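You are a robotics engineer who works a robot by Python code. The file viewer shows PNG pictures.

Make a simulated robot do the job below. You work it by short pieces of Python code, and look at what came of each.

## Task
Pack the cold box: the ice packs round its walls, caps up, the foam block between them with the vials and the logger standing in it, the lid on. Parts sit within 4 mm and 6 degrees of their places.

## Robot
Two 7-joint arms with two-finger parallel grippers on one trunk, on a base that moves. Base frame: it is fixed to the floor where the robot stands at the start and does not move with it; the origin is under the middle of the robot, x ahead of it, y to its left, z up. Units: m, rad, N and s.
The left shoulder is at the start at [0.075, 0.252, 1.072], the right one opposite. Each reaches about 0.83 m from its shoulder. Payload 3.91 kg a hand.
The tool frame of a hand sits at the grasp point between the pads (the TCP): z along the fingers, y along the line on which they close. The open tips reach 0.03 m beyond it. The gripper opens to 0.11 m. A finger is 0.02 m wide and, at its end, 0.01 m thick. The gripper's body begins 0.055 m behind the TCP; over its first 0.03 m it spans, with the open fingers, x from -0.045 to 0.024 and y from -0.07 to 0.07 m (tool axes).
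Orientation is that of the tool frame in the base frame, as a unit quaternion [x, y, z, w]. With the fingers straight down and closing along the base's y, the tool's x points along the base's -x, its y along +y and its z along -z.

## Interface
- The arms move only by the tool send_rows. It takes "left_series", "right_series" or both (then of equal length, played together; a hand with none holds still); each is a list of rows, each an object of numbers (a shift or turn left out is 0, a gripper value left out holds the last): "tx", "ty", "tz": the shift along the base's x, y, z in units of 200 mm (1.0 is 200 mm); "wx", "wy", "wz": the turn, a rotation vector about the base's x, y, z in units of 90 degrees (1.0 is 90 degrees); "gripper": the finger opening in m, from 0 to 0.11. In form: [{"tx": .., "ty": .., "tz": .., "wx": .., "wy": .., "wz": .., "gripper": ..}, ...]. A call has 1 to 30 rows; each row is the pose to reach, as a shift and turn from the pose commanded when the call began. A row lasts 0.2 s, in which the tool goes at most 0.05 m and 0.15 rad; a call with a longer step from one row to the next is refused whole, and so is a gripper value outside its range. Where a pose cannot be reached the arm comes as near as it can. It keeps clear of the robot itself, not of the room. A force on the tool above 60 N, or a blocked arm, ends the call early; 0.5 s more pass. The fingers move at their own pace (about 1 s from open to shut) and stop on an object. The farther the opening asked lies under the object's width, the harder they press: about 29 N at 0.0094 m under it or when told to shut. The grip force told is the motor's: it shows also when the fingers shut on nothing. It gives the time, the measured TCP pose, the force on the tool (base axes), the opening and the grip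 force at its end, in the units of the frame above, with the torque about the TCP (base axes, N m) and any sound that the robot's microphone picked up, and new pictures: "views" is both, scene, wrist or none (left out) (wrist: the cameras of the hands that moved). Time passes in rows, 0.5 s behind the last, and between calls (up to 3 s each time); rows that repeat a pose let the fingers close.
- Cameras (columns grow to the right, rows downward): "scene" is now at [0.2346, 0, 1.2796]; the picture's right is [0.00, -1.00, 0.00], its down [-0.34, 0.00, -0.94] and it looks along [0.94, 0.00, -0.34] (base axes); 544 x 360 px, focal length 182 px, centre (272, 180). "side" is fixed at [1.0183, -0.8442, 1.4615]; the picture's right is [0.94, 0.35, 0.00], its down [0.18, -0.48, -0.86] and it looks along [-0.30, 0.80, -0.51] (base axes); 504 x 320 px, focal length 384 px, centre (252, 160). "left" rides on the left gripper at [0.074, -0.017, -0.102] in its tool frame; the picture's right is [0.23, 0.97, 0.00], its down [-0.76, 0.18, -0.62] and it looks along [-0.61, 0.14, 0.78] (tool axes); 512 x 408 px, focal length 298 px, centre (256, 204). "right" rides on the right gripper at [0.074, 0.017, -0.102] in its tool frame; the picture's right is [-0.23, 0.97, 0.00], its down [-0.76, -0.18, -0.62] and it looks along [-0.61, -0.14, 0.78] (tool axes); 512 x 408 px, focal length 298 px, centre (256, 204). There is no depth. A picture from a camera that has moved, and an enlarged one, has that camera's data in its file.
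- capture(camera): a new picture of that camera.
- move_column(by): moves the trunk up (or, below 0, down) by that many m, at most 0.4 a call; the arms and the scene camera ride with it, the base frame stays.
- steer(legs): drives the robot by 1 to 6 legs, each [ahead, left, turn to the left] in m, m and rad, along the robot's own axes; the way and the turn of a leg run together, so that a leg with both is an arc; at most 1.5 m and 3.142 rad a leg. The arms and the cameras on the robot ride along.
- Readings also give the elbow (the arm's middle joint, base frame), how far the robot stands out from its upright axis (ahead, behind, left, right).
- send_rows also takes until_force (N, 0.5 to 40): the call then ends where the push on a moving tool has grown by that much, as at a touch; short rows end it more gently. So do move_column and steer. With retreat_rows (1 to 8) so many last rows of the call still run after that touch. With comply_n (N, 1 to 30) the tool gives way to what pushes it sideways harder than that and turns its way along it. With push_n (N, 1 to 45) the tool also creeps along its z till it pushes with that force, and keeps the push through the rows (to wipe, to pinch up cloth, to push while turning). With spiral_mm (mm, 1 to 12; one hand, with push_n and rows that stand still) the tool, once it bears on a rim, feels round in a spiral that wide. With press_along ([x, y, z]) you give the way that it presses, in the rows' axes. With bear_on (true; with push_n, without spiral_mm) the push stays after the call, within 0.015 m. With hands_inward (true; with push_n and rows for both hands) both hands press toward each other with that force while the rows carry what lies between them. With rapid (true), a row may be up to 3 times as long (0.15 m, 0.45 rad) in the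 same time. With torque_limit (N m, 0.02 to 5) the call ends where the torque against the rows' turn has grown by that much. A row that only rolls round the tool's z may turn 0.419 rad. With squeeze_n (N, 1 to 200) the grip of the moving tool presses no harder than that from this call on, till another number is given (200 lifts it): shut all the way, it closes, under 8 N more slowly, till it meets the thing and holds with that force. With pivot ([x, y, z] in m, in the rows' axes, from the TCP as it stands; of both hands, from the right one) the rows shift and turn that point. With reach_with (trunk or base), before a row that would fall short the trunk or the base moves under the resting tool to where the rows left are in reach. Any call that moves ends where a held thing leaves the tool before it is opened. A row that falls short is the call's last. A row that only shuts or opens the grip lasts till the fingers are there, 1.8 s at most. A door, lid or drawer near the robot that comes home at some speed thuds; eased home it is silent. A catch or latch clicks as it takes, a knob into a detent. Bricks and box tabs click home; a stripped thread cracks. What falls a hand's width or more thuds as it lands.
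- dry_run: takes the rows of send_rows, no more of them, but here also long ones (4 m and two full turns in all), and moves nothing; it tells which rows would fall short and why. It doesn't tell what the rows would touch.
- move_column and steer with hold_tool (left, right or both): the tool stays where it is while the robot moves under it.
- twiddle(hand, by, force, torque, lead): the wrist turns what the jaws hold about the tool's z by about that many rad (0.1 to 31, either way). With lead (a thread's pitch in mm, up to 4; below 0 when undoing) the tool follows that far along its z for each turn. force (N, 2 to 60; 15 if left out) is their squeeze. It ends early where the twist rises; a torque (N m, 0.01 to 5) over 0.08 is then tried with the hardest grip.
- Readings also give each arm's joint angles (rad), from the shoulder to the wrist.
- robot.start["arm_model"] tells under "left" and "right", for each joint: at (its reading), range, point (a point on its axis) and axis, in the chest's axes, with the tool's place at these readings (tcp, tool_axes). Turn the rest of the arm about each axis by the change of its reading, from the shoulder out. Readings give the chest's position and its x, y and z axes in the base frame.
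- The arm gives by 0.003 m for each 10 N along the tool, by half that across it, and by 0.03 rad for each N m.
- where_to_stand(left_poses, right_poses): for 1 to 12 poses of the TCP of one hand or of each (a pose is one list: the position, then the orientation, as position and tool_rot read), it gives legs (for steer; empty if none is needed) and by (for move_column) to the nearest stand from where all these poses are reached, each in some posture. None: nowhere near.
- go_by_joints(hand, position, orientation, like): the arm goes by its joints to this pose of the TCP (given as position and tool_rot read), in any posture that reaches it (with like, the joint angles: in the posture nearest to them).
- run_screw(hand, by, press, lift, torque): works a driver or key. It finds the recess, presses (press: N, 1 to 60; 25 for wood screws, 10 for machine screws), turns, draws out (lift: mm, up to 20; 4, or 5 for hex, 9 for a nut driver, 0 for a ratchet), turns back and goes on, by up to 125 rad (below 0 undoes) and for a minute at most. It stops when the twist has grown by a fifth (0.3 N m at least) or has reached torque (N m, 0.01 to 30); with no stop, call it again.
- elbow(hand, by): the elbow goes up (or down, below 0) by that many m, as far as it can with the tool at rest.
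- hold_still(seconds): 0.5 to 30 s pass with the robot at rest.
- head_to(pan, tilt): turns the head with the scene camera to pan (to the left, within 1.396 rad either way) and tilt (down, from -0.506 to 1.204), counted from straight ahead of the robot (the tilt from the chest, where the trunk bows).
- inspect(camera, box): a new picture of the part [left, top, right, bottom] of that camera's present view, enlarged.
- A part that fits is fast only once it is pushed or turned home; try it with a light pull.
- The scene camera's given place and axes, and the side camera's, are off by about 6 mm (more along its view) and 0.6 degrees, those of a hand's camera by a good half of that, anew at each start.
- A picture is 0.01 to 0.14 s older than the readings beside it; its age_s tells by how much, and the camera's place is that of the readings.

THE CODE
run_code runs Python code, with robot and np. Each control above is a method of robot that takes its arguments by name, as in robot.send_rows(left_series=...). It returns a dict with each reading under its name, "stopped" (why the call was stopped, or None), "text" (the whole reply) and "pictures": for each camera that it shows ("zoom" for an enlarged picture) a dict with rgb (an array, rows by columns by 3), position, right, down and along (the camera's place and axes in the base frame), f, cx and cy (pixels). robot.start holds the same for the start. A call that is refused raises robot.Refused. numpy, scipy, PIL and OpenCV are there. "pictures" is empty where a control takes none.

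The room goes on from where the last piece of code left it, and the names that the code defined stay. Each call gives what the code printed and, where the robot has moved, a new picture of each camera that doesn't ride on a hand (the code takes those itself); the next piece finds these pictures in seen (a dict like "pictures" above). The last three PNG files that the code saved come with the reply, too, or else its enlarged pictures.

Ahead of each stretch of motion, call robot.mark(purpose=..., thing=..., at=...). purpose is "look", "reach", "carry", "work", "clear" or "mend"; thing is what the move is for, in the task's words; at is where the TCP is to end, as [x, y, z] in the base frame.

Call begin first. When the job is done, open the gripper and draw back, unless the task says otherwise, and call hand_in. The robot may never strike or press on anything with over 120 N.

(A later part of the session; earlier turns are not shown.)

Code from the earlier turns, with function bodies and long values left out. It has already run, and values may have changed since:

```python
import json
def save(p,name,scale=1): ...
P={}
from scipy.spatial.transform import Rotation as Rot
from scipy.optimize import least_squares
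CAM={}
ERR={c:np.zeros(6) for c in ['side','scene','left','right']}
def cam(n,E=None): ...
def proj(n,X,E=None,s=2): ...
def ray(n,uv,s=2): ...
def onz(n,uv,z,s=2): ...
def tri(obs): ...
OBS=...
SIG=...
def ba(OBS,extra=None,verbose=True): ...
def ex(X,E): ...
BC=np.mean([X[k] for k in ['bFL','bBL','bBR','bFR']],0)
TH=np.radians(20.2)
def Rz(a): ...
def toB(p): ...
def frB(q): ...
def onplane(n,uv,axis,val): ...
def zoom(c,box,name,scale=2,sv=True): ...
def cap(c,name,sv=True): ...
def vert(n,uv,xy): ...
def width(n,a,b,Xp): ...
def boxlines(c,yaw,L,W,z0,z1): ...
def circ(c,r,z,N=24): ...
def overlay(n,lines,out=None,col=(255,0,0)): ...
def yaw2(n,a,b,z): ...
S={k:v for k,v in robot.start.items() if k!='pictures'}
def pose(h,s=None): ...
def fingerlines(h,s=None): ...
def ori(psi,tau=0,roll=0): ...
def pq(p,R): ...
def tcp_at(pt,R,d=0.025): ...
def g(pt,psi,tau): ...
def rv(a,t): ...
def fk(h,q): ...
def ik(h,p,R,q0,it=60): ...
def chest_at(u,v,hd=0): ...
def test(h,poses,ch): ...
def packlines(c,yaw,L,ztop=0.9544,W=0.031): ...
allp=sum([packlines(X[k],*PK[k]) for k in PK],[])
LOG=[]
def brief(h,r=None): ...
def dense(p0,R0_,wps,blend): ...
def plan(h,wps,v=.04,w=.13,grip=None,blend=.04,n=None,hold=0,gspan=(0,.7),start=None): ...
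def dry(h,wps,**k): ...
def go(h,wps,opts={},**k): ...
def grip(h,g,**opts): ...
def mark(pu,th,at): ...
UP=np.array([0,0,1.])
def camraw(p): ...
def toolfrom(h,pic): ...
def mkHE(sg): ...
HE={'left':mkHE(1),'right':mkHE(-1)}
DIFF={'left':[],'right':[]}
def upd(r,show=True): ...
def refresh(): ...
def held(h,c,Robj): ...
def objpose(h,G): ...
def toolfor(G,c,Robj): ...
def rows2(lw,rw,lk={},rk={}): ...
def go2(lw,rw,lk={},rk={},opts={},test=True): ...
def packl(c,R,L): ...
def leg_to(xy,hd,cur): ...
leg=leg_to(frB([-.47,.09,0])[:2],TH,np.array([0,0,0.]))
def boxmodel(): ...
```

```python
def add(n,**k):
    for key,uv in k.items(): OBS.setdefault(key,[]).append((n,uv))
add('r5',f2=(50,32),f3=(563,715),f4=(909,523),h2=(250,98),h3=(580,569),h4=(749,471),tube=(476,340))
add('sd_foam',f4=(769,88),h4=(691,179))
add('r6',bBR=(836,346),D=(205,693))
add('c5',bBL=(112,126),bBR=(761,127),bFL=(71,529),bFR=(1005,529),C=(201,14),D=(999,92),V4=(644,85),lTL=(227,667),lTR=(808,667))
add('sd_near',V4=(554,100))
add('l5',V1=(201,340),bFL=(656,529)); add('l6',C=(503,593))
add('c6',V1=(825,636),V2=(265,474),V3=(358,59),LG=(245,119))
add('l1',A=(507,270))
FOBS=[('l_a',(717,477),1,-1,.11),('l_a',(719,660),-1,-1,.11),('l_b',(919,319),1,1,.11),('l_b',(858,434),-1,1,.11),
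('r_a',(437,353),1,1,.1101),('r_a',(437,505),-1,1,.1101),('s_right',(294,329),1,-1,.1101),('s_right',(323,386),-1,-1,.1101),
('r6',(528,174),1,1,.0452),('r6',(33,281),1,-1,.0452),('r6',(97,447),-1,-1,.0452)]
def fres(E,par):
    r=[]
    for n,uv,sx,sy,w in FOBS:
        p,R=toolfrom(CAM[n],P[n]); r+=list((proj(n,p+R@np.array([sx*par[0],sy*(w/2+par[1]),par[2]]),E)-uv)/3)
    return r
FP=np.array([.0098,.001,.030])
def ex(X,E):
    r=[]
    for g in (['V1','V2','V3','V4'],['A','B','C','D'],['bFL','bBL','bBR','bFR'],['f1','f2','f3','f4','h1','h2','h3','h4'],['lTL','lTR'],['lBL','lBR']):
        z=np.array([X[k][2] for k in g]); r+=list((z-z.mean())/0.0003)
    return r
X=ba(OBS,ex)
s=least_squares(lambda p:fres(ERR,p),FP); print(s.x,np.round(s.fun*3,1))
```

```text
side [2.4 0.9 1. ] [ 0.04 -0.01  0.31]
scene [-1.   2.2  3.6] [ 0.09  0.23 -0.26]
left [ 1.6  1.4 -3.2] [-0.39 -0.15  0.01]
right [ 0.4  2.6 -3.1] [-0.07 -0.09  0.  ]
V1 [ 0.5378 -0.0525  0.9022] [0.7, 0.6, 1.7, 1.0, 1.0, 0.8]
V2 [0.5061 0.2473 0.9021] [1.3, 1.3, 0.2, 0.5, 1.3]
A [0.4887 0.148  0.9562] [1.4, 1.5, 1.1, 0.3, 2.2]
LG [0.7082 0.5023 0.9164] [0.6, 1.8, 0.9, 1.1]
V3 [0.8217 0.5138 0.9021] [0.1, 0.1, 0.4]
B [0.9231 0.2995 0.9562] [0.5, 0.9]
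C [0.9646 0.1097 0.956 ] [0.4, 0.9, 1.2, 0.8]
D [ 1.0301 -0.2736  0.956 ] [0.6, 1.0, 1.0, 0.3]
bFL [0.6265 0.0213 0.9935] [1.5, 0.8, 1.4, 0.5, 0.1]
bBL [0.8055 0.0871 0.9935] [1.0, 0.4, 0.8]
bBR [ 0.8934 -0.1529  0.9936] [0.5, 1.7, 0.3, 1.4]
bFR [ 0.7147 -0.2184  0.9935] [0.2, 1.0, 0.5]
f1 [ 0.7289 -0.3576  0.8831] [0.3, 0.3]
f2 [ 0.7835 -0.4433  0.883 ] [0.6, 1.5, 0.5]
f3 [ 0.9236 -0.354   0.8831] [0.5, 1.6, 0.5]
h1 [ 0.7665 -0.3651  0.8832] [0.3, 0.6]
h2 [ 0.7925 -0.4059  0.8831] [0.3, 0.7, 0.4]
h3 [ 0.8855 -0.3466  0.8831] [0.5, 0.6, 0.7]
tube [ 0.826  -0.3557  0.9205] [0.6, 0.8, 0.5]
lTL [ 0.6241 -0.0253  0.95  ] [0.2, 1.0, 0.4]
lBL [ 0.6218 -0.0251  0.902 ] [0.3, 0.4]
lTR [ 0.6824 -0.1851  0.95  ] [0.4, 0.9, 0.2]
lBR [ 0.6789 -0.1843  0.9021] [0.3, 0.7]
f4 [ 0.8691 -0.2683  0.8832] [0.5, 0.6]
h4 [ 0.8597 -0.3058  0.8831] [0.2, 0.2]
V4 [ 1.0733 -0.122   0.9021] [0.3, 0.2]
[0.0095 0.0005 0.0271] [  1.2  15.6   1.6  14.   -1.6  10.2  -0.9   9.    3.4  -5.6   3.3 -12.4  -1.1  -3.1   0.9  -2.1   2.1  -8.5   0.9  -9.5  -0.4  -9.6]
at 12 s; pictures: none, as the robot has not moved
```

```python
FT={n:toolfrom(CAM[n],P[n]) for n,*_ in FOBS}
def ba(OBS,extra=None,verbose=True):
    global FP
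    cs=list(ERR); ks=list(OBS)
    x0=np.r_[np.concatenate([ERR[c] for c in cs]),np.concatenate([tri(OBS[k]) for k in ks]),FP]
    def un(x):
        return {c:x[6*i:6*i+6] for i,c in enumerate(cs)},{k:x[24+3*i:27+3*i] for i,k in enumerate(ks)}
    names=set(n for k in ks for n,_ in OBS[k])|set(f[0] for f in FOBS)
    def res(x):
        E,X=un(x); r=[E[c]/SIG[c] for c in cs]; par=x[-3:]
        C={n:cam(n,E) for n in names}
        def pr(n,Y):
            o,R,f,cx,cy=C[n]; q=(Y-o)@R; return 2*np.array([cx+f*q[0]/q[2],cy+f*q[1]/q[2]])
        for k in ks:
            for n,uv in OBS[k]: r.append((pr(n,X[k])-uv)/1.0)
        for n,uv,sx,sy,w in FOBS:
            p,R=FT[n]; r.append((pr(n,p+R@np.array([sx*par[0],sy*(w/2+par[1]),par[2]]))-uv)/2)
        r.append((par-[.01,.0005,.03])/[.0005,.001,.001])
        if extra: r.append(np.array(extra(X,E)))
        return np.concatenate(r)
    s=least_squares(res,x0,x_scale=0.001,loss='soft_l1',f_scale=2); E,X=un(s.x); FP=s.x[-3:]
    for c in cs: ERR[c]=E[c].copy()
    sd=np.sqrt(np.diag(np.linalg.inv(s.jac.T@s.jac)))
    if verbose:
        for i,c in enumerate(cs): print(c,np.round(E[c][:3]*1000,1),np.round(np.degrees(E[c][3:]),2),np.round(sd[6*i:6*i+3]*1000,1))
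        for i,k in enumerate(ks): print(k,np.round(X[k],4),np.round(sd[24+3*i:27+3*i]*1000,1),[np.round(np.linalg.norm(proj(n,X[k])-uv),1) for n,uv in OBS[k]])
        print('FP',FP,sd[-3:],[np.round(proj(n,FT[n][0]+FT[n][1]@np.array([sx*FP[0],sy*(w/2+FP[1]),FP[2]]))-uv,1).tolist() for n,uv,sx,sy,w in FOBS])
    return X
X=ba(OBS,ex)
print({h:np.mean(DIFF[h],0) for h in DIFF})
```

```text
side [1.5 1.1 2.4] [0.04 0.02 0.35] [1. 1. 1.]
scene [-1.   2.6  4.2] [ 0.08  0.27 -0.23] [0.4 0.5 0.4]
left [ 1.9  1.9 -2.3] [-0.31 -0.26  0.04] [0.2 0.5 0.6]
right [ 0.6  0.2 -3.4] [-0.3  -0.16  0.09] [0.2 0.5 0.6]
V1 [ 0.5376 -0.0527  0.902 ] [0.3 0.2 0.6] [0.9, 0.6, 2.2, 0.8, 1.0, 0.5]
V2 [0.5063 0.2469 0.9019] [0.3 0.4 0.7] [1.1, 1.4, 0.4, 0.6, 1.1]
A [0.4887 0.1478 0.9561] [0.3 0.2 0.6] [1.3, 1.8, 1.9, 0.9, 2.6]
LG [0.7083 0.5012 0.9161] [0.6 0.8 0.8] [0.6, 1.4, 0.5, 1.1]
V3 [0.8217 0.5126 0.9019] [0.7 0.8 0.7] [0.2, 0.3, 0.5]
B [0.9227 0.2985 0.956 ] [0.6 0.7 0.7] [0.3, 0.9]
C [0.964  0.1089 0.9557] [0.5 0.4 0.7] [0.5, 0.8, 1.2, 0.9]
D [ 1.0293 -0.2739  0.9557] [0.4 0.3 0.7] [0.2, 1.0, 0.7, 0.5]
bFL [0.6266 0.021  0.9932] [0.2 0.2 0.6] [1.6, 0.8, 1.7, 0.4, 0.4]
bBL [0.8052 0.0865 0.9931] [0.4 0.4 0.7] [0.9, 0.3, 0.7]
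bBR [ 0.8926 -0.1532  0.9932] [0.3 0.2 0.6] [0.1, 1.6, 0.4, 1.5]
bFR [ 0.7142 -0.2184  0.9932] [0.4 0.3 0.6] [0.3, 1.0, 0.6]
f1 [ 0.7282 -0.3574  0.8829] [0.4 0.4 0.7] [0.2, 0.3]
f2 [ 0.7826 -0.4429  0.8827] [0.4 0.4 0.7] [0.6, 1.0, 0.4]
f3 [ 0.9227 -0.354   0.883 ] [0.4 0.3 0.7] [0.5, 1.8, 0.6]
h1 [ 0.7658 -0.3649  0.883 ] [0.4 0.4 0.7] [0.2, 0.5]
h2 [ 0.7916 -0.4056  0.8829] [0.4 0.4 0.7] [0.5, 1.0, 0.7]
h3 [ 0.8847 -0.3465  0.8829] [0.4 0.3 0.7] [0.5, 0.6, 0.7]
tube [ 0.8251 -0.3555  0.9202] [0.3 0.3 0.7] [1.0, 1.0, 0.8]
lTL [ 0.624  -0.0255  0.9497] [0.6 0.3 0.8] [0.3, 1.3, 0.5]
lBL [ 0.6231 -0.0254  0.9004] [2.4 0.4 2.5] [0.3, 0.3]
lTR [ 0.6821 -0.1853  0.9497] [0.8 0.5 0.9] [0.5, 1.2, 0.1]
lBR [ 0.6802 -0.1852  0.9004] [2.9 1.3 2.5] [0.3, 0.7]
f4 [ 0.8684 -0.2684  0.8831] [0.3 0.3 0.7] [0.6, 0.7]
h4 [ 0.8589 -0.3058  0.883 ] [0.3 0.3 0.7] [0.3, 0.3]
V4 [ 1.0724 -0.1225  0.9019] [0.5 0.6 0.7] [0.3, 0.1]
FP [0.0097 0.0008 0.029 ] [0.0001 0.0002 0.0007] [[0.3, -0.1], [1.0, 2.5], [-0.4, -1.0], [-0.5, 0.7], [-0.1, 1.3], [0.1, -4.9], [-0.3, 0.1], [2.1, 1.2], [1.1, 0.1], [-0.7, -0.4], [-0.9, -0.2]]
{'left': array([ 0.0009, -0.0013, -0.0012,  0.001 ,  0.0003,  0.0005]), 'right': array([ 0.001 , -0.0002, -0.0012,  0.0009,  0.0006,  0.0001])}
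at 12 s; pictures: none, as the robot has not moved
```

```python
from scipy.spatial import ConvexHull
BC=np.mean([X[k] for k in ['bFL','bBL','bBR','bFR']],0)
d=(X['bFL']-X['bFR']+X['bBL']-X['bBR'])/2; e=(X['bBL']-X['bFL']+X['bBR']-X['bFR'])/2
print(BC,np.degrees(np.arctan2(d[1],d[0]))-90,np.degrees(np.arctan2(e[1],e[0])),np.linalg.norm(d),np.linalg.norm(e))
TH=(np.arctan2(d[1],d[0])-np.pi/2)*.6+.4*np.arctan2(e[1],e[0])
ZT=.85; ZF=.8748; ZP=.9688; TIP=.029
print('inner',[toB(onz('c5',uv,BC[2])) for uv in [(133,139),(746,141),(964,506),(103,506)]])
print('posts',[toB(onz('c5',uv,ZP)) for uv in [(223,245),(663,247),(762,461),(226,461)]])
def boxmodel():
    L=boxlines(BC,TH,.1745,.2385,ZF,BC[2])+boxlines(BC,TH,.1903,.2548,BC[2],BC[2])
    for a in(-1,1):
        for b in(-1,1): L+=boxlines(frB([a*.0697,b*.1021,0]),TH,.0354,.0344,ZF,ZP)
    return L
SPH=np.array([[np.cos(a)*np.cos(b),np.sin(a)*np.cos(b),np.sin(b)] for a in np.linspace(0,2*np.pi,16,endpoint=False) for b in np.linspace(-np.pi/2,np.pi/2,9)])
def rbox(lo,hi,r):
    return np.concatenate([np.array([x,y,z])+r*SPH for x in(lo[0]+r,hi[0]-r) for y in(lo[1]+r,hi[1]-r) for z in(lo[2]+r,hi[2]-r)])
def sil(n,pts):
    v=ConvexHull(proj(n,pts)).vertices; return [(pts[a],pts[b]) for a,b in zip(v,np.roll(v,1))]
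def packsil(n,c,R,L):
    return sil(n,c+rbox([-L/2,-.015,-.106],[L/2,.015,-.012],.004)@R.T)+[(c+R@a,c+R@b) for a,b in circ([0,0],.012,0)]
p,R=toolfrom('left',P['l2']); GA=(R.T@(X['A']-p),R.T@Rz(np.radians(-11.1))); print(GA)
zoom('left',[145,45,365,220],'l7',sv=False); overlay('l7',packsil('l7',*objpose('left',GA),.1))
zoom('scene',[120,75,270,175],'c7',sv=False); overlay('c7',packsil('c7',*objpose('left',GA),.1))
overlay('l6',packsil('l6',X['C'],Rz(np.radians(-40.25)),.1))
```

```text
[ 0.7596 -0.066   0.9932] 20.08090603465746 20.115960038682918 0.2550703617366347 0.19010020549979748
inner [array([0.0866, 0.1192, 0.9932]), array([ 0.0865, -0.119 ,  0.9932]), array([-0.0872, -0.1202,  0.9932]), array([-0.0874,  0.1194,  0.9932])]
posts [array([0.0526, 0.0844, 0.9688]), array([ 0.052 , -0.0847,  0.9688]), array([-0.0523, -0.0859,  0.9688]), array([-0.0524,  0.0845,  0.9688])]
(array([0.0005, 0.0012, 0.017 ]), array([[ 0.001 ,  1.    , -0.0021],
       [ 1.    , -0.001 ,  0.0008],
       [ 0.0008, -0.0021, -1.    ]]))
at 12 s; pictures: l7_o.png, c7_o.png, l6_o.png
```

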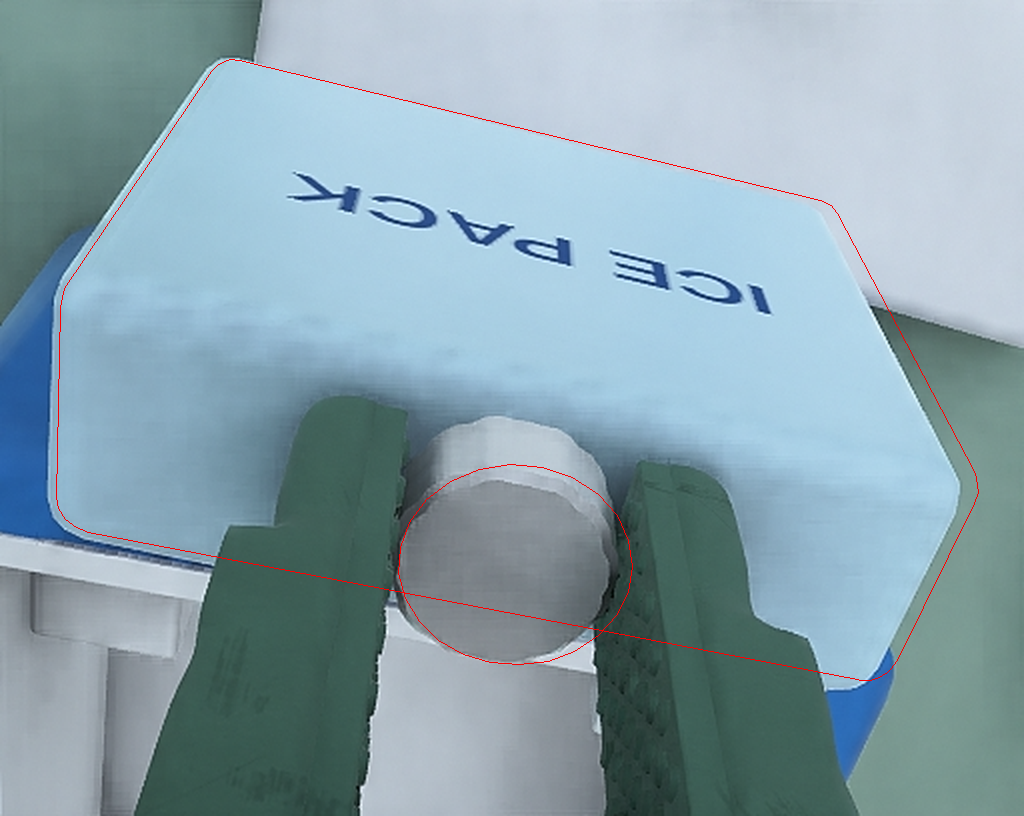

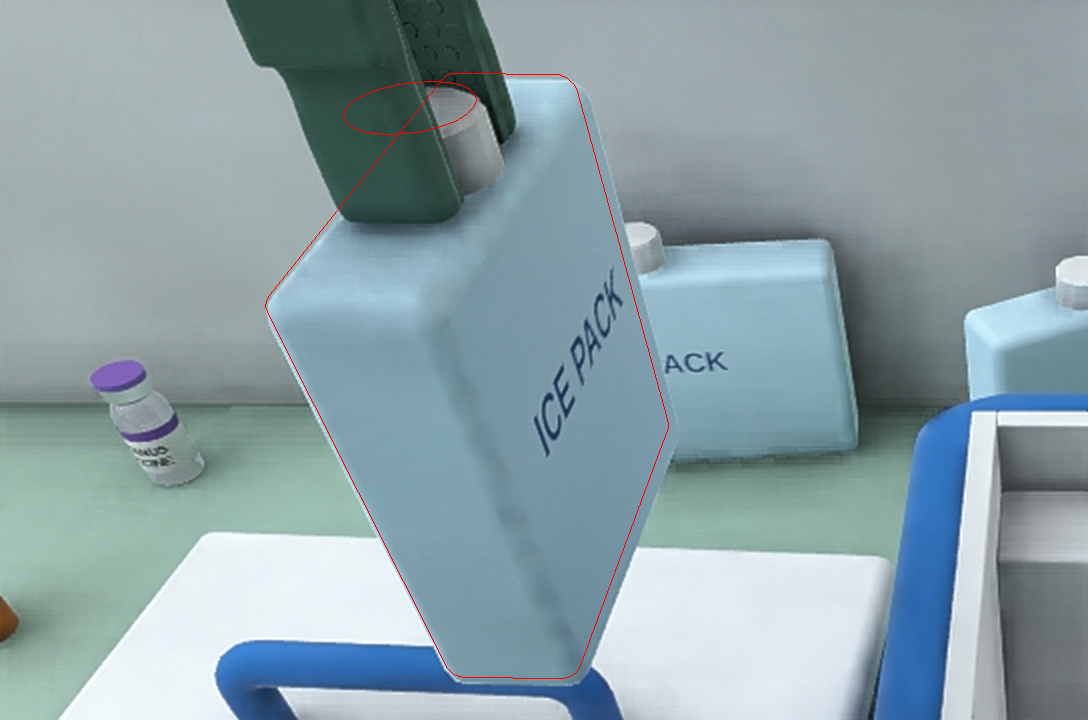

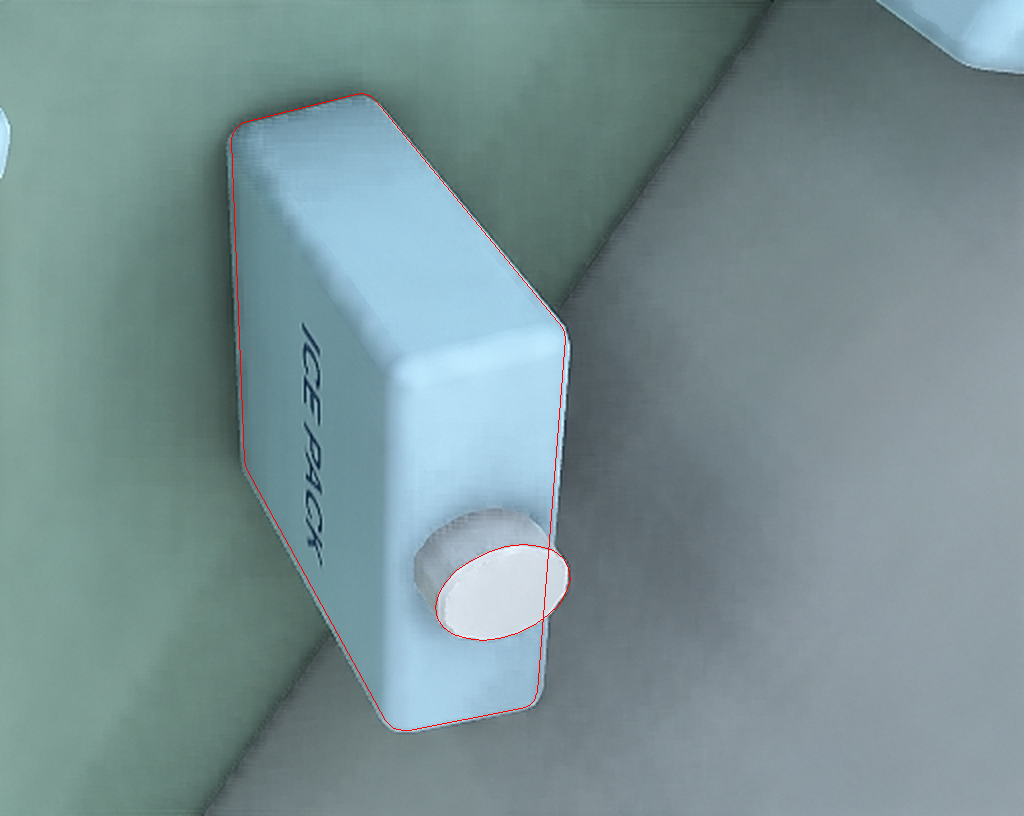

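```python
def packsil(n,c,R,L):
    return sil(n,c+rbox([-L/2,-.0156,-.106],[L/2,.0156,-.012],.004)@R.T)+[(c+R@a,c+R@b) for a,b in circ([0,0],.0118,0)]
GA=(np.array([-.0002,0,.0172]),np.array([[0,1.,0],[1,0,0],[0,0,-1]]))
def slot(G,u,v,zb,yaw): return toolfor(G,frB([u,v,zb+.106]),Rz(TH+np.radians(yaw)))
mark('carry','ice pack',slot(GA,0,.1023,ZF,0)[0])
w=[slot(GA,0,.097,1.018,0)+(.02,),slot(GA,0,.098,.979,0)]
dry('left',w+[slot(GA,0,.1023,ZF,0)])
go('left',w,v=.025)
zoom('scene',[215,80,385,215],'c8',sv=False); overlay('c8',packsil('c8',*objpose('left',GA),.0995)+boxmodel())
print(toB(objpose('left',GA)[0]))
```

```text
dry left 9 rows: every row is in reach
left t 14.6 stop None B [-0.0015  0.0979  1.1021] F [0.3, 0.1, -3.3] T [0.01, -0.02, 0.03] open 0.0235 28.9 q [2.562, 0.208, -1.482, 1.471, 1.988, -1.782, -0.244]
    left joints allow a turn about the tool's z of: [2.793, -3.491]
    rows 9 err mm [-1.3 -0.8 -0.1] deg [ 0.08 -0.03 -0.31]
[-0.0015  0.0977  1.0849]
at 15 s; pictures: scene, side, c8_o.png
```

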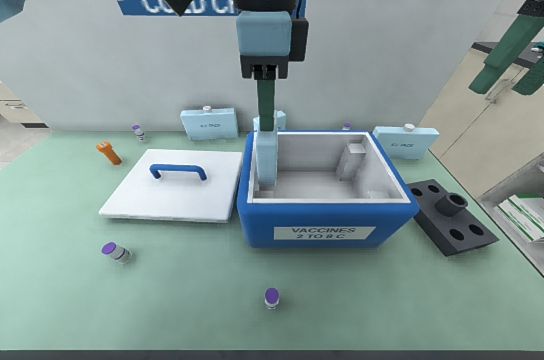

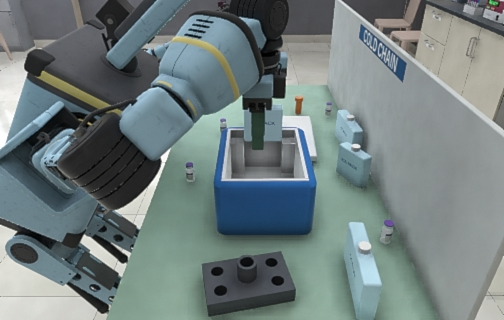

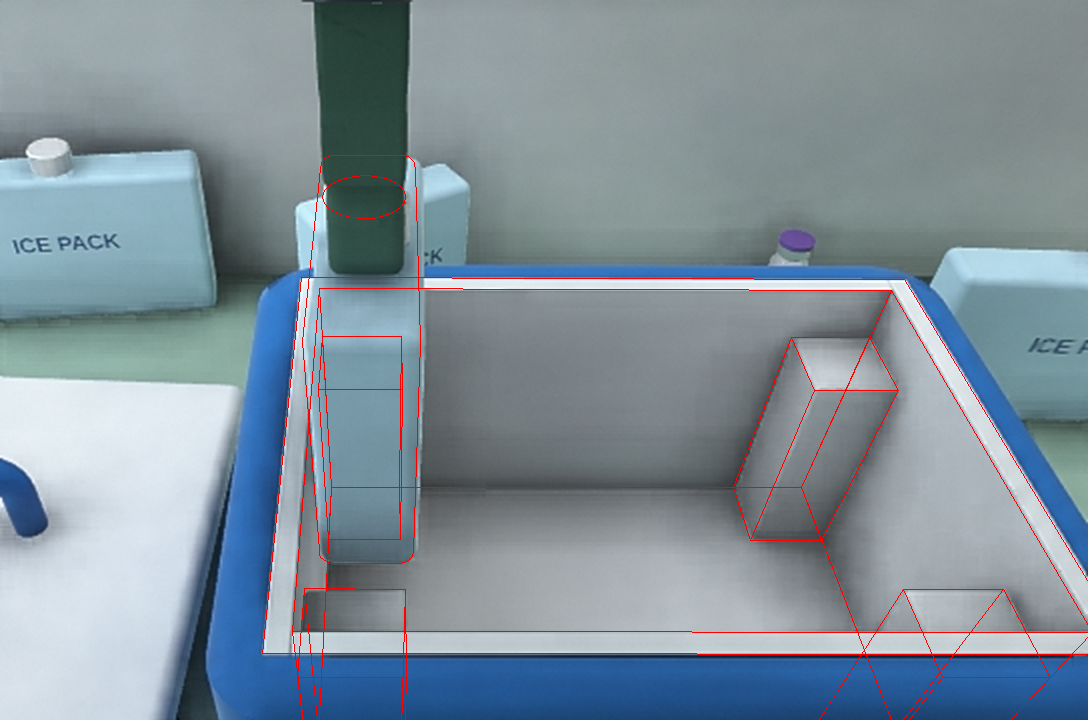

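```python
go('left',[slot(GA,0,.101,.969,0)+(.004,),slot(GA,0,.1026,.93,0)+(.01,),slot(GA,0,.1026,ZF-.001,0)],v=.012,opts=dict(until_force=6))
zoom('scene',[215,80,385,215],'c9',sv=False); overlay('c9',packsil('c9',*objpose('left',GA),.0995))
cap('left','l9')
print(toB(objpose('left',GA)[0]))
```

```text
left t 19.7 stop stopped in row 11 (left hand): the force on the tool changed by as much as was asked; the commanded pose now lies on the row's line, as far along as the tool got B [0.0005 0.1032 1.0001] F [0.6, 0.6, -2.3] T [-0.02, 0.0, 0.0] open 0.0235 29.4 q [2.423, 0.269, -1.587, 1.651, 1.862, -1.613, -0.176]
    left joints allow a turn about the tool's z of: [2.793, -3.491]
    stopped in row 11 (left hand): the force on the tool changed by as much as was asked; the commanded pose now lies on the row's line, as far along as the tool got
    rows 11 err mm [0.3 0.6 3.1] deg [-0.   -0.02  0.28]
[0.0005 0.103  0.9829]
at 20 s; pictures: scene, side, c9_o.png, l9.png
```

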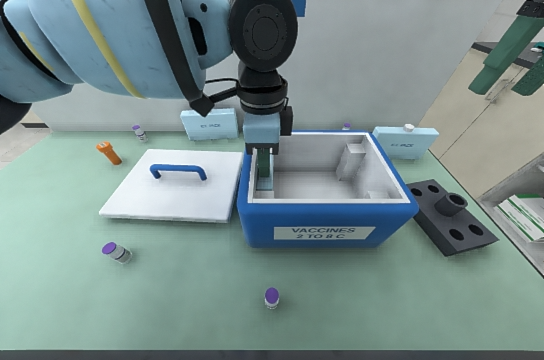

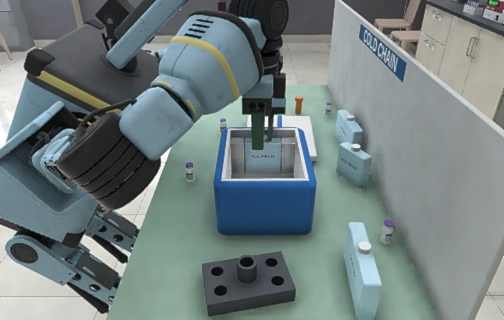

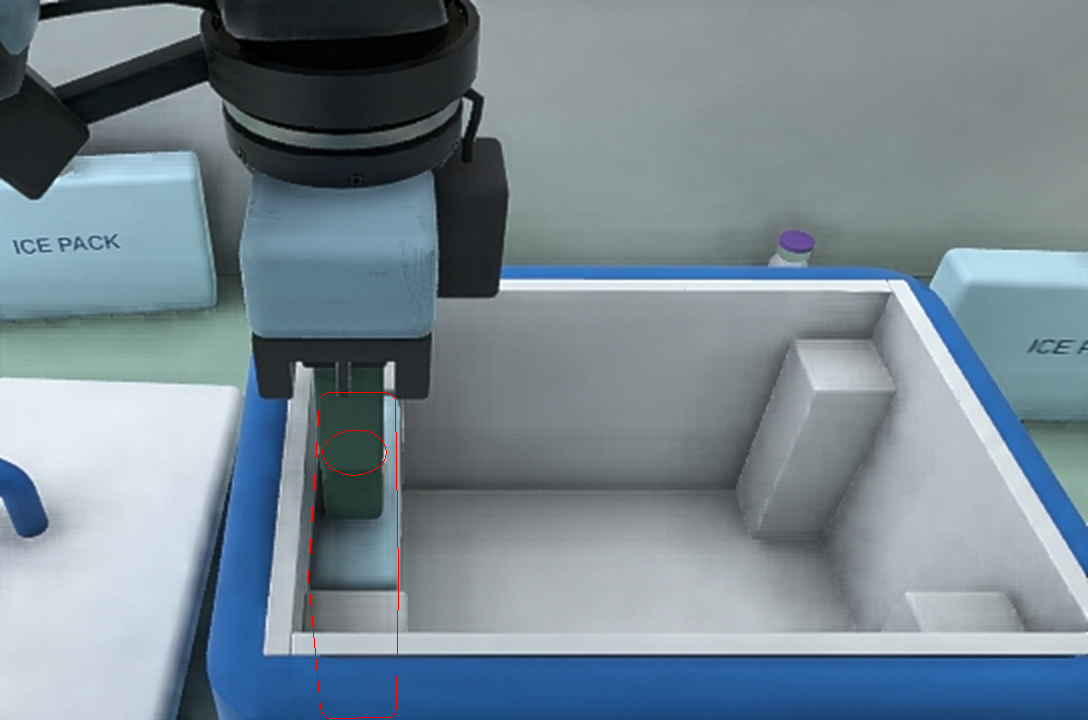

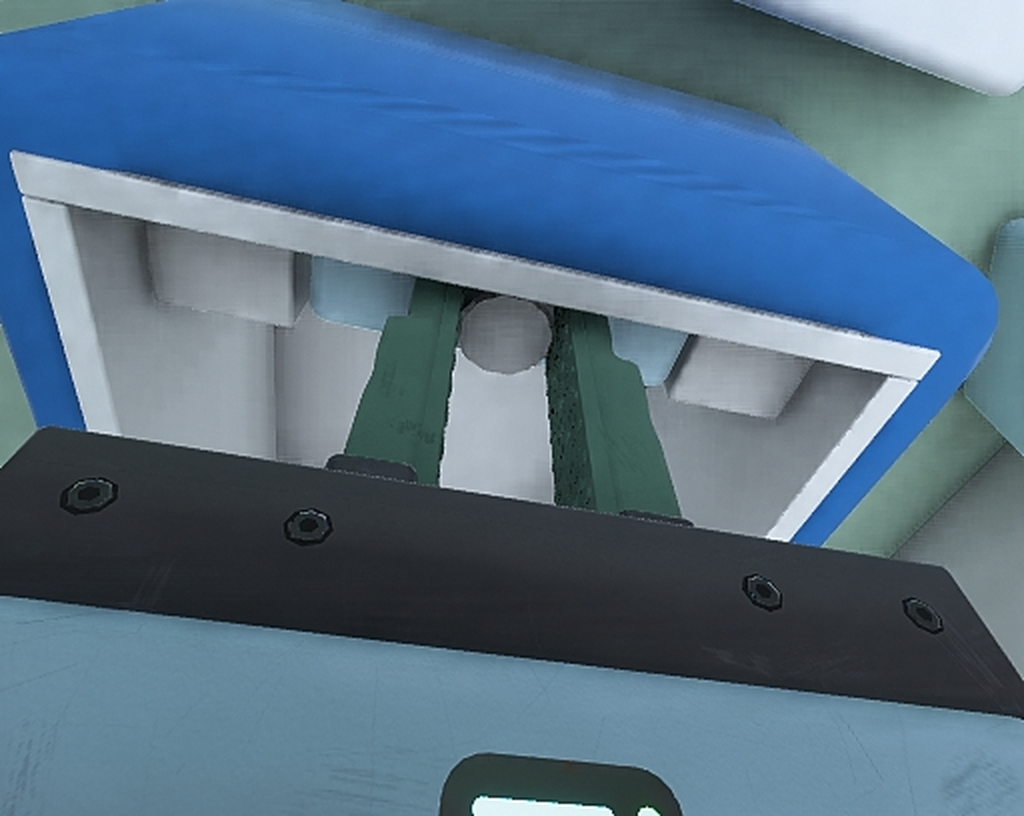

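```python
def capgrasp(c,psi,tau,gap=.0012,x=None):
    R=ori(psi,tau); x=(.003 if tau>8 else 0) if x is None else x
    pt=np.r_[c[:2],c[2]-.012+gap+(.0097-x)*np.sin(np.radians(tau))]
    return pt-R@np.array([x,0,TIP]),R
thd=np.degrees(TH)
gB,RB=capgrasp(X['B'],-63.6+90-thd,20)
p,R=pose('left')
mark('clear','ice pack',p+.05*UP)
upd(robot.send_rows(left_series=[{'tz':-.0015/.2},{'tz':-.0015/.2,'gripper':.042}]),False); brief('left')
w=[(p+.06*UP,R,.035),(gB-.09*RB[:,2]+.01*UP,RB,.04),(gB-.03*RB[:,2],RB)]
r=dry('left',w+[(gB,RB)])
if r['text'].startswith('every row'):
    mark('reach','ice pack',gB)
    go('left',w)
    zoom('left',[90,20,440,299],'l10',sv=False); overlay('l10',packsil('l10',X['B'],Rz(np.radians(-63.6)),.165))
    zoom('scene',[235,110,425,236],'c10')
```

```text
left t 20.4 stop None B [0.0003 0.1032 0.9998] F [1.5, 1.1, 3.0] T [0.0, 0.02, -0.01] open 0.0418 0.0 q [2.421, 0.269, -1.585, 1.653, 1.861, -1.611, -0.175]
    left joints allow a turn about the tool's z of: [2.793, -3.491]
dry left 19 rows: every row is in reach
left t 24.4 stop None B [0.2616 0.2847 1.0014] F [0.3, 0.1, -0.4] T [0.02, 0.01, -0.03] open 0.0426 0.1 q [2.365, 0.3, -1.728, 0.846, 1.588, -1.382, 0.661]
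    left joints allow a turn about the tool's z of: [3.665, -2.269]
    rows 18 err mm [ 0.3  0.5 -2.5] deg [ 0.02 -0.04 -0.12]
at 24 s; pictures: scene, side, l10_o.png, c10.png
```

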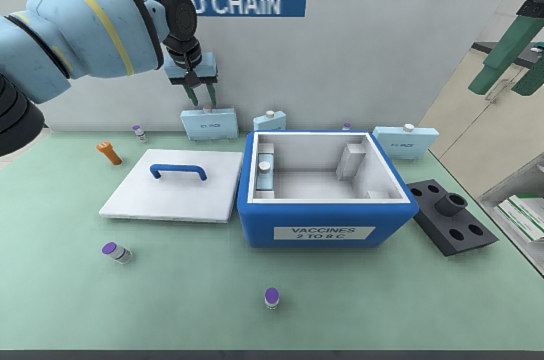

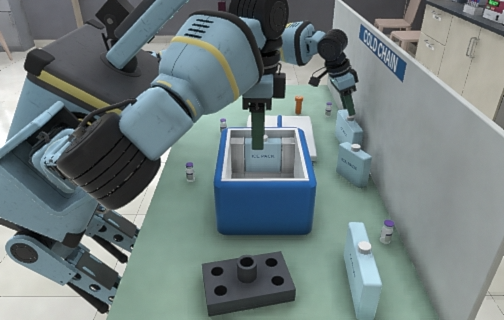

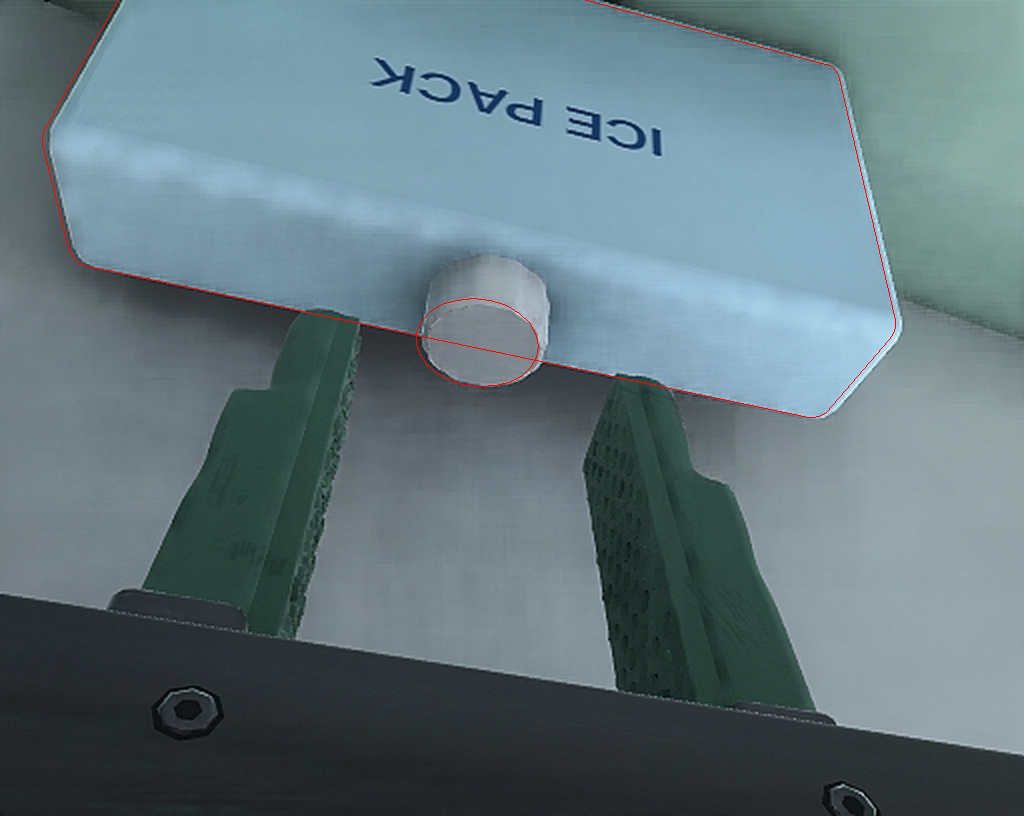

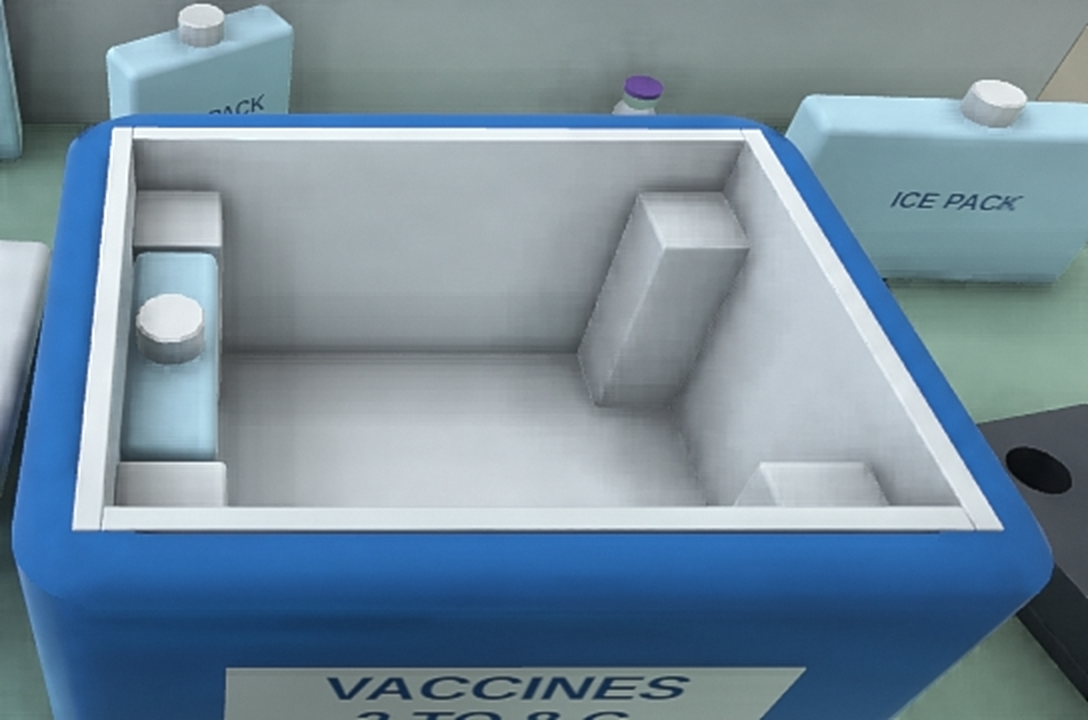

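```python
Bn=onz('l10',(481,344),.956); print(Bn-X['B'])
gB,RB=capgrasp(Bn,-63.6+90-thd,20,gap=.0015)
go('left',[(gB,RB)],v=.012)
grip('left',0.)
GB=held('left',Bn,Rz(np.radians(-63.6+180))); print(GB); GB[0][1]=0
zoom('left',[70,20,470,339],'l11',sv=False); overlay('l11',packsil('l11',*objpose('left',GB),.165))
```

```text
[-0.0008  0.0001  0.    ]
left t 25.7 stop None B [0.2708 0.2864 0.9781] F [-0.2, 1.1, -0.3] T [0.0, 0.01, 0.02] open 0.0426 0.1 q [2.316, 0.281, -1.724, 0.803, 1.567, -1.346, 0.642]
    left joints allow a turn about the tool's z of: [3.491, -2.269]
    rows 5 err mm [0.  0.5 2. ] deg [-0.11  0.02 -0.05]
left t 26.5 stop None B [0.2708 0.2863 0.9784] F [-0.8, 0.8, 0.6] T [-0.01, 0.0, 0.01] open 0.0235 29.1 q [2.316, 0.281, -1.724, 0.803, 1.567, -1.346, 0.642]
    left_mean force: [-0.04, 0.09, 0.32]
    right_mean force: [-0.48, -0.26, -0.07]
    left joints allow a turn about the tool's z of: [3.491, -2.269]
(array([ 0.0012, -0.0003,  0.0234]), array([[ 0.0004,  0.9399, -0.3416],
       [ 1.    , -0.0008, -0.0012],
       [-0.0014, -0.3416, -0.9399]]))
at 27 s; pictures: scene, side, l11_o.png
```

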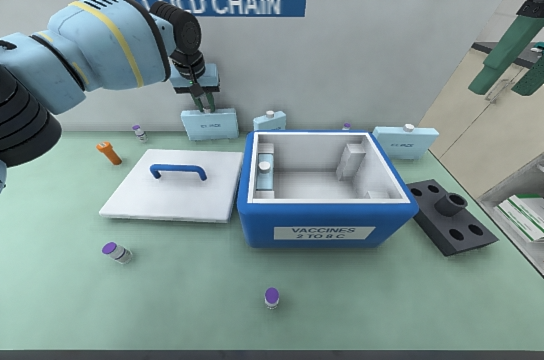

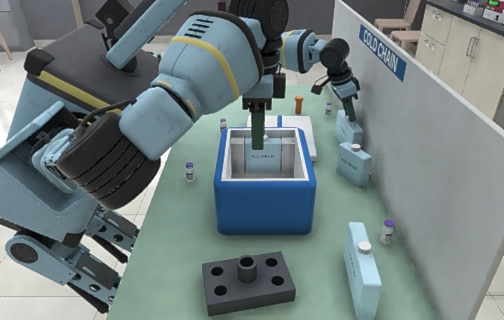

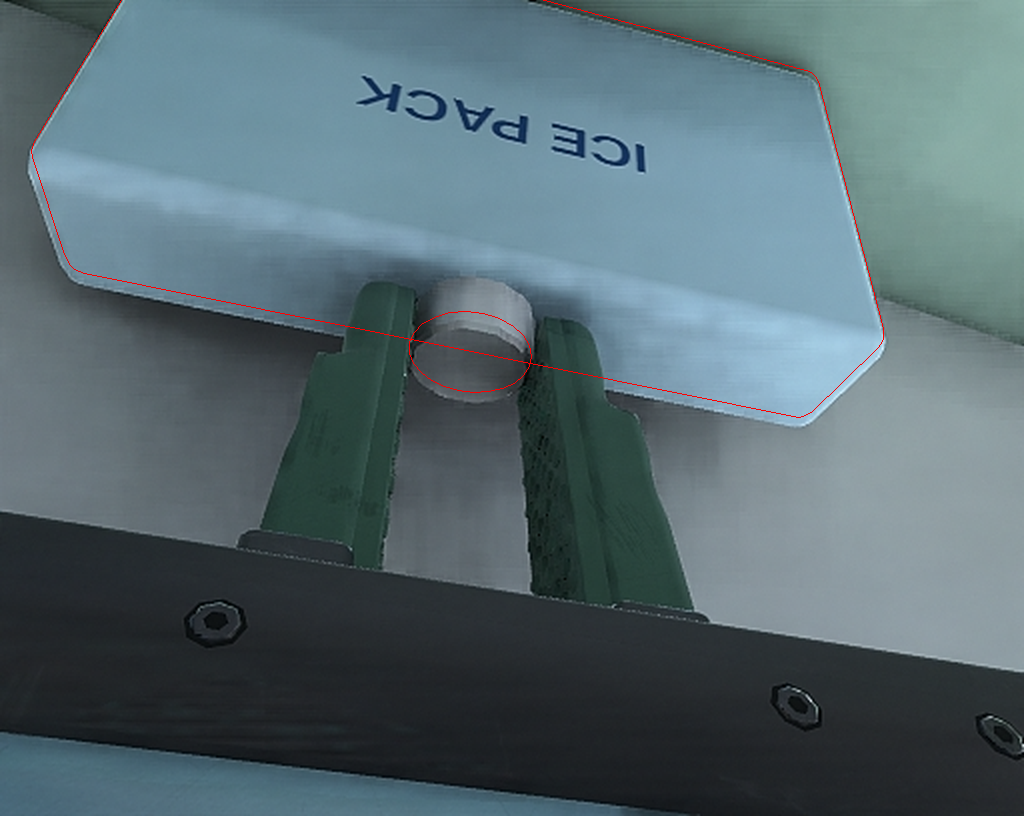

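```python
print(np.round(np.array(DIFF['left'])*1000,1))
zoom('scene',[160,70,280,150],'c11',sv=False); overlay('c11',packsil('c11',X['B'],Rz(np.radians(-63.6)),.165)+fingerlines('left'))
zoom('side',[300,85,400,150],'s11',sv=False); overlay('s11',packsil('s11',X['B'],Rz(np.radians(-63.6)),.165)+fingerlines('left'))
```

```text
[[ 1.1 -1.  -1.7 -1.   1.6 -0.5]
 [ 1.1 -1.  -1.7  0.5 -0.7 -0.6]
 [ 0.9 -1.  -0.3  1.   1.3 -0.3]
 [ 0.8 -1.8 -1.   2.  -0.3  1.9]
 [ 0.7 -1.8 -1.1  2.4 -0.2  1.8]
 [-0.  -1.3  0.  -0.7  0.1 -2.9]
 [ 2.  -1.6 -0.9  1.5  1.9  2.9]
 [ 2.  -1.6 -0.9 -0.4  2.7 -0.9]
 [ 0.7  1.8 -1.2  1.2  1.2  1.6]
 [ 1.8 -0.5  1.8  0.1 -0.8  3.1]
 [ 1.8 -0.4  1.9  0.4 -0.1  3.1]]
at 27 s; pictures: c11_o.png, s11_o.png
```

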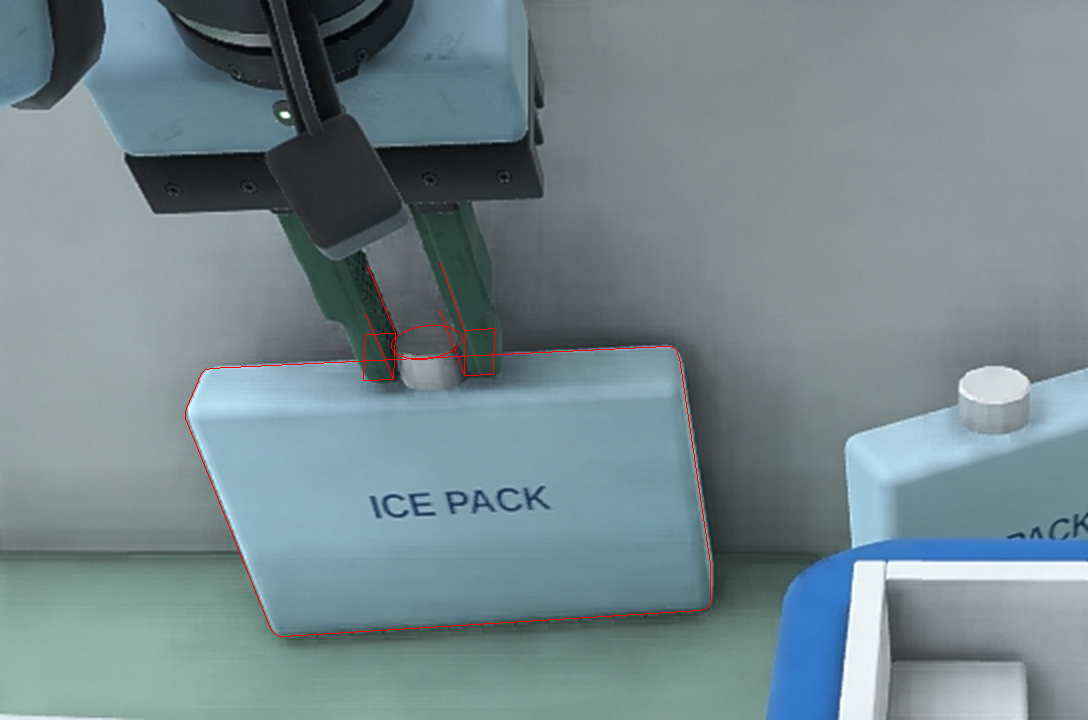

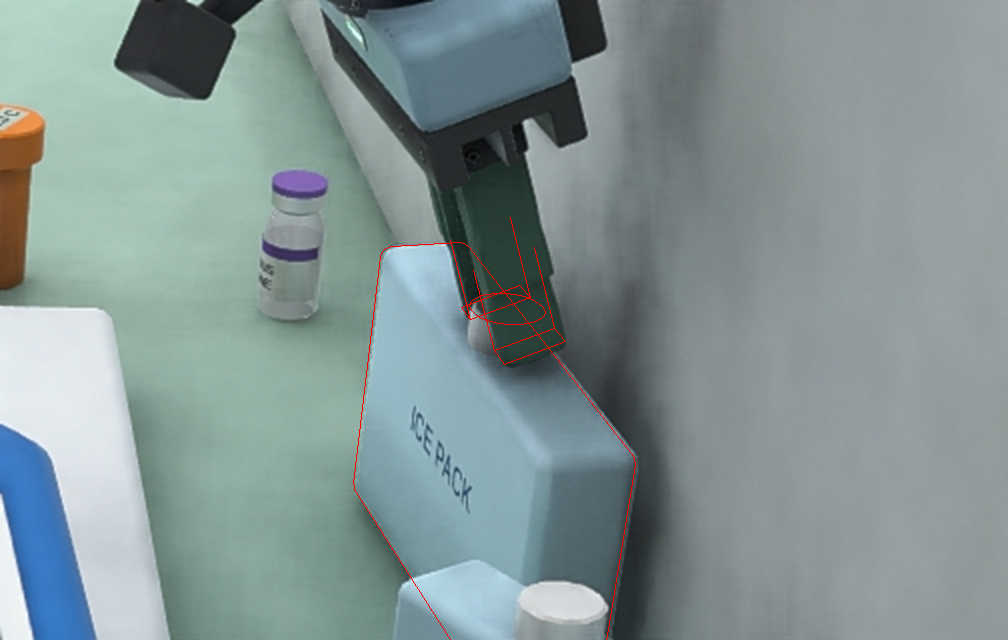

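```python
import re
def parse(t):
    d={}
    for l in t.split('\n'):
        m=re.match(r'([^:]+): (\[.*\]|-?[\d.]+)$',l)
        if m: d[m.group(1)]=json.loads(m.group(2))
    return d
def repose(n,p,R):
    h=CAM[n]; z=P[n]=dict(P[n]); Rc=R@HE[h][1]
    z.setdefault('raw',(z['position'],z['right'],z['down'],z['along']))
    z['position']=p+R@HE[h][0]; z['right'],z['down'],z['along']=Rc.T
def blend(a,b,w):
    return a[0]+(b[0]-a[0])*w, Rot.from_rotvec(Rot.from_matrix(b[1]@a[1].T).as_rotvec()*w).as_matrix()@a[1]
LG_=[parse(t) for t in LOG]; print([d.get('time') for d in LG_])
bytime={d['time']:d for d in LG_ if 'time' in d}; bytime[0]=robot.start
for t,ns in {0:['s_left','l_a','l_b','s_right','r_a'],3.9:['l1'],12.3:['l5','l6','r5','r6'],24.4:['l10'],19.7:['l9']}.items():
    for n in ns: repose(n,*blend(toolfrom(CAM[n],P[n]),pose(CAM[n],bytime[t]),.55))
FT={n:toolfrom(CAM[n],P[n]) for n,*_ in FOBS}
add('l10',B=(481,344)); add('l9',bFL=(10,150),bBL=(941,353))
def ba(OBS,extra=None,verbose=True):
    global FP
    cs=list(ERR); ks=list(OBS)
    names=sorted(set(n for k in ks for n,_ in OBS[k])|set(f[0] for f in FOBS))
    key={n:(CAM[n],)+tuple(np.round(P[n]['position'],4)) for n in names if CAM[n] in('left','right')}
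    shots=sorted(set(key.values())); o1=24+3*len(ks)
    x0=np.r_[np.concatenate([ERR[c] for c in cs]),np.concatenate([tri(OBS[k]) for k in ks]),np.zeros(6*len(shots)),FP]
    def un(x):
        return {c:x[6*i:6*i+6] for i,c in enumerate(cs)},{k:x[24+3*i:27+3*i] for i,k in enumerate(ks)}
    def res(x):
        E,X=un(x); r=[E[c]/SIG[c] for c in cs]; par=x[-3:]; N=x[o1:-3].reshape(-1,6); r.append((N/np.r_[[.0006]*3,[.001]*3]).ravel())
        C={n:cam(n,E) for n in names}; C2=dict(C)
        for n in key:
            e=N[shots.index(key[n])]; c=C[n]; C2[n]=(c[0]+e[:3],Rot.from_rotvec(e[3:]).as_matrix()@c[1])+c[2:]
        def pr(c,Y):
            o,R,f,cx,cy=c; q=(Y-o)@R; return 2*np.array([cx+f*q[0]/q[2],cy+f*q[1]/q[2]])
        for k in ks:
            for n,uv in OBS[k]: r.append((pr(C2[n],X[k])-uv)/1.0)
        for n,uv,sx,sy,w in FOBS:
            p,R=FT[n]; r.append((pr(C[n],p+R@np.array([sx*par[0],sy*(w/2+par[1]),par[2]]))-uv)/2)
        r.append((par-[.01,.0005,.03])/[.0005,.001,.0005])
        if extra: r.append(np.array(extra(X,E)))
        return np.concatenate(r)
    s=least_squares(res,x0,x_scale=0.001,loss='soft_l1',f_scale=2,max_nfev=15); E,X=un(s.x); FP=s.x[-3:]
    for c in cs: ERR[c]=E[c].copy()
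    sd=np.sqrt(np.diag(np.linalg.inv(s.jac.T@s.jac)))
    for i,c in enumerate(cs): print(c,np.round(E[c][:3]*1000,1),np.round(np.degrees(E[c][3:]),2),np.round(sd[6*i:6*i+3]*1000,1))
    for i,k in enumerate(ks): print(k,np.round(X[k],4),np.round(sd[24+3*i:27+3*i]*1000,1))
    print('FP',FP,sd[-3:],'cost',s.cost,len(s.fun)); print(np.round(s.x[o1:-3].reshape(-1,6)*1000,1))
    return X
Xold=X; X=ba(OBS,ex)
```

```text
[3.9, 3.9, 5.2, 6.0, 8.3, 11.0, 12.3, 14.6, 19.7, 20.4, 24.4, 25.7, 26.5]
side [2.1 0.1 4.3] [ 0.01 -0.06  0.33] [1.3 1.  1.5]
scene [-1.7  3.3  4.2] [ 0.11  0.27 -0.29] [0.5 0.5 0.5]
left [ 1.4  1.4 -1.4] [-0.32 -0.09  0.06] [0.3 0.4 0.5]
right [ 0.2 -0.  -2.4] [-0.19  0.01  0.07] [0.3 0.4 0.6]
V1 [ 0.5368 -0.052   0.9023] [0.4 0.4 0.6]
V2 [0.5053 0.2464 0.9022] [0.4 0.5 0.6]
A [0.4881 0.1477 0.956 ] [0.4 0.4 0.6]
LG [0.7066 0.5002 0.916 ] [0.7 0.9 0.8]
V3 [0.8198 0.5117 0.9022] [0.8 0.9 0.6]
B [0.921  0.2987 0.9561] [0.6 0.6 0.6]
C [0.9626 0.1091 0.9559] [0.7 0.5 0.6]
D [ 1.0282 -0.2728  0.956 ] [0.8 0.7 0.6]
bFL [0.6254 0.0213 0.9934] [0.3 0.4 0.5]
bBL [0.8038 0.0868 0.9932] [0.5 0.4 0.6]
bBR [ 0.8916 -0.1523  0.9934] [0.6 0.5 0.6]
bFR [ 0.7134 -0.2175  0.9934] [0.5 0.5 0.5]
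f1 [ 0.7276 -0.3564  0.8834] [0.6 0.7 0.6]
f2 [ 0.7821 -0.4418  0.8832] [0.6 0.7 0.6]
f3 [ 0.9218 -0.3529  0.8834] [0.7 0.7 0.7]
h1 [ 0.7651 -0.364   0.8835] [0.6 0.7 0.6]
h2 [ 0.791  -0.4046  0.8834] [0.6 0.7 0.6]
h3 [ 0.8839 -0.3455  0.8834] [0.7 0.7 0.6]
tube [ 0.8244 -0.3546  0.9207] [0.6 0.6 0.7]
lTL [ 0.6231 -0.0251  0.9499] [0.7 0.4 0.8]
lBL [ 0.6213 -0.0249  0.9016] [2.4 0.5 2.5]
lTR [ 0.6813 -0.1845  0.9498] [0.8 0.6 0.9]
lBR [ 0.6783 -0.1839  0.9017] [3.  1.3 2.5]
f4 [ 0.8674 -0.2674  0.8835] [0.6 0.6 0.7]
h4 [ 0.8581 -0.3048  0.8834] [0.6 0.6 0.7]
V4 [ 1.071  -0.1216  0.9022] [0.8 0.7 0.6]
FP [0.0097 0.0007 0.0297] [0.0001 0.0002 0.0005] cost 33.894874525028 287
[[ 0.  -0.7 -0.1 -0.3 -0.1 -0.1]
 [ 0.4  0.3 -0.1  0.1 -0.2  0.1]
 [-0.3  0.1  0.3 -0.1 -0.1 -0.5]
 [ 0.3  0.2  0.2  0.  -0.1  0.2]
 [ 0.1 -0.4 -0.1 -0.1 -0.  -0.1]
 [ 1.  -0.1  0.   0.1 -0.8 -0.5]
 [ 0.   0.3  0.4  0.1  0.2  0.5]]
at 27 s; pictures: none, as the robot has not moved
```

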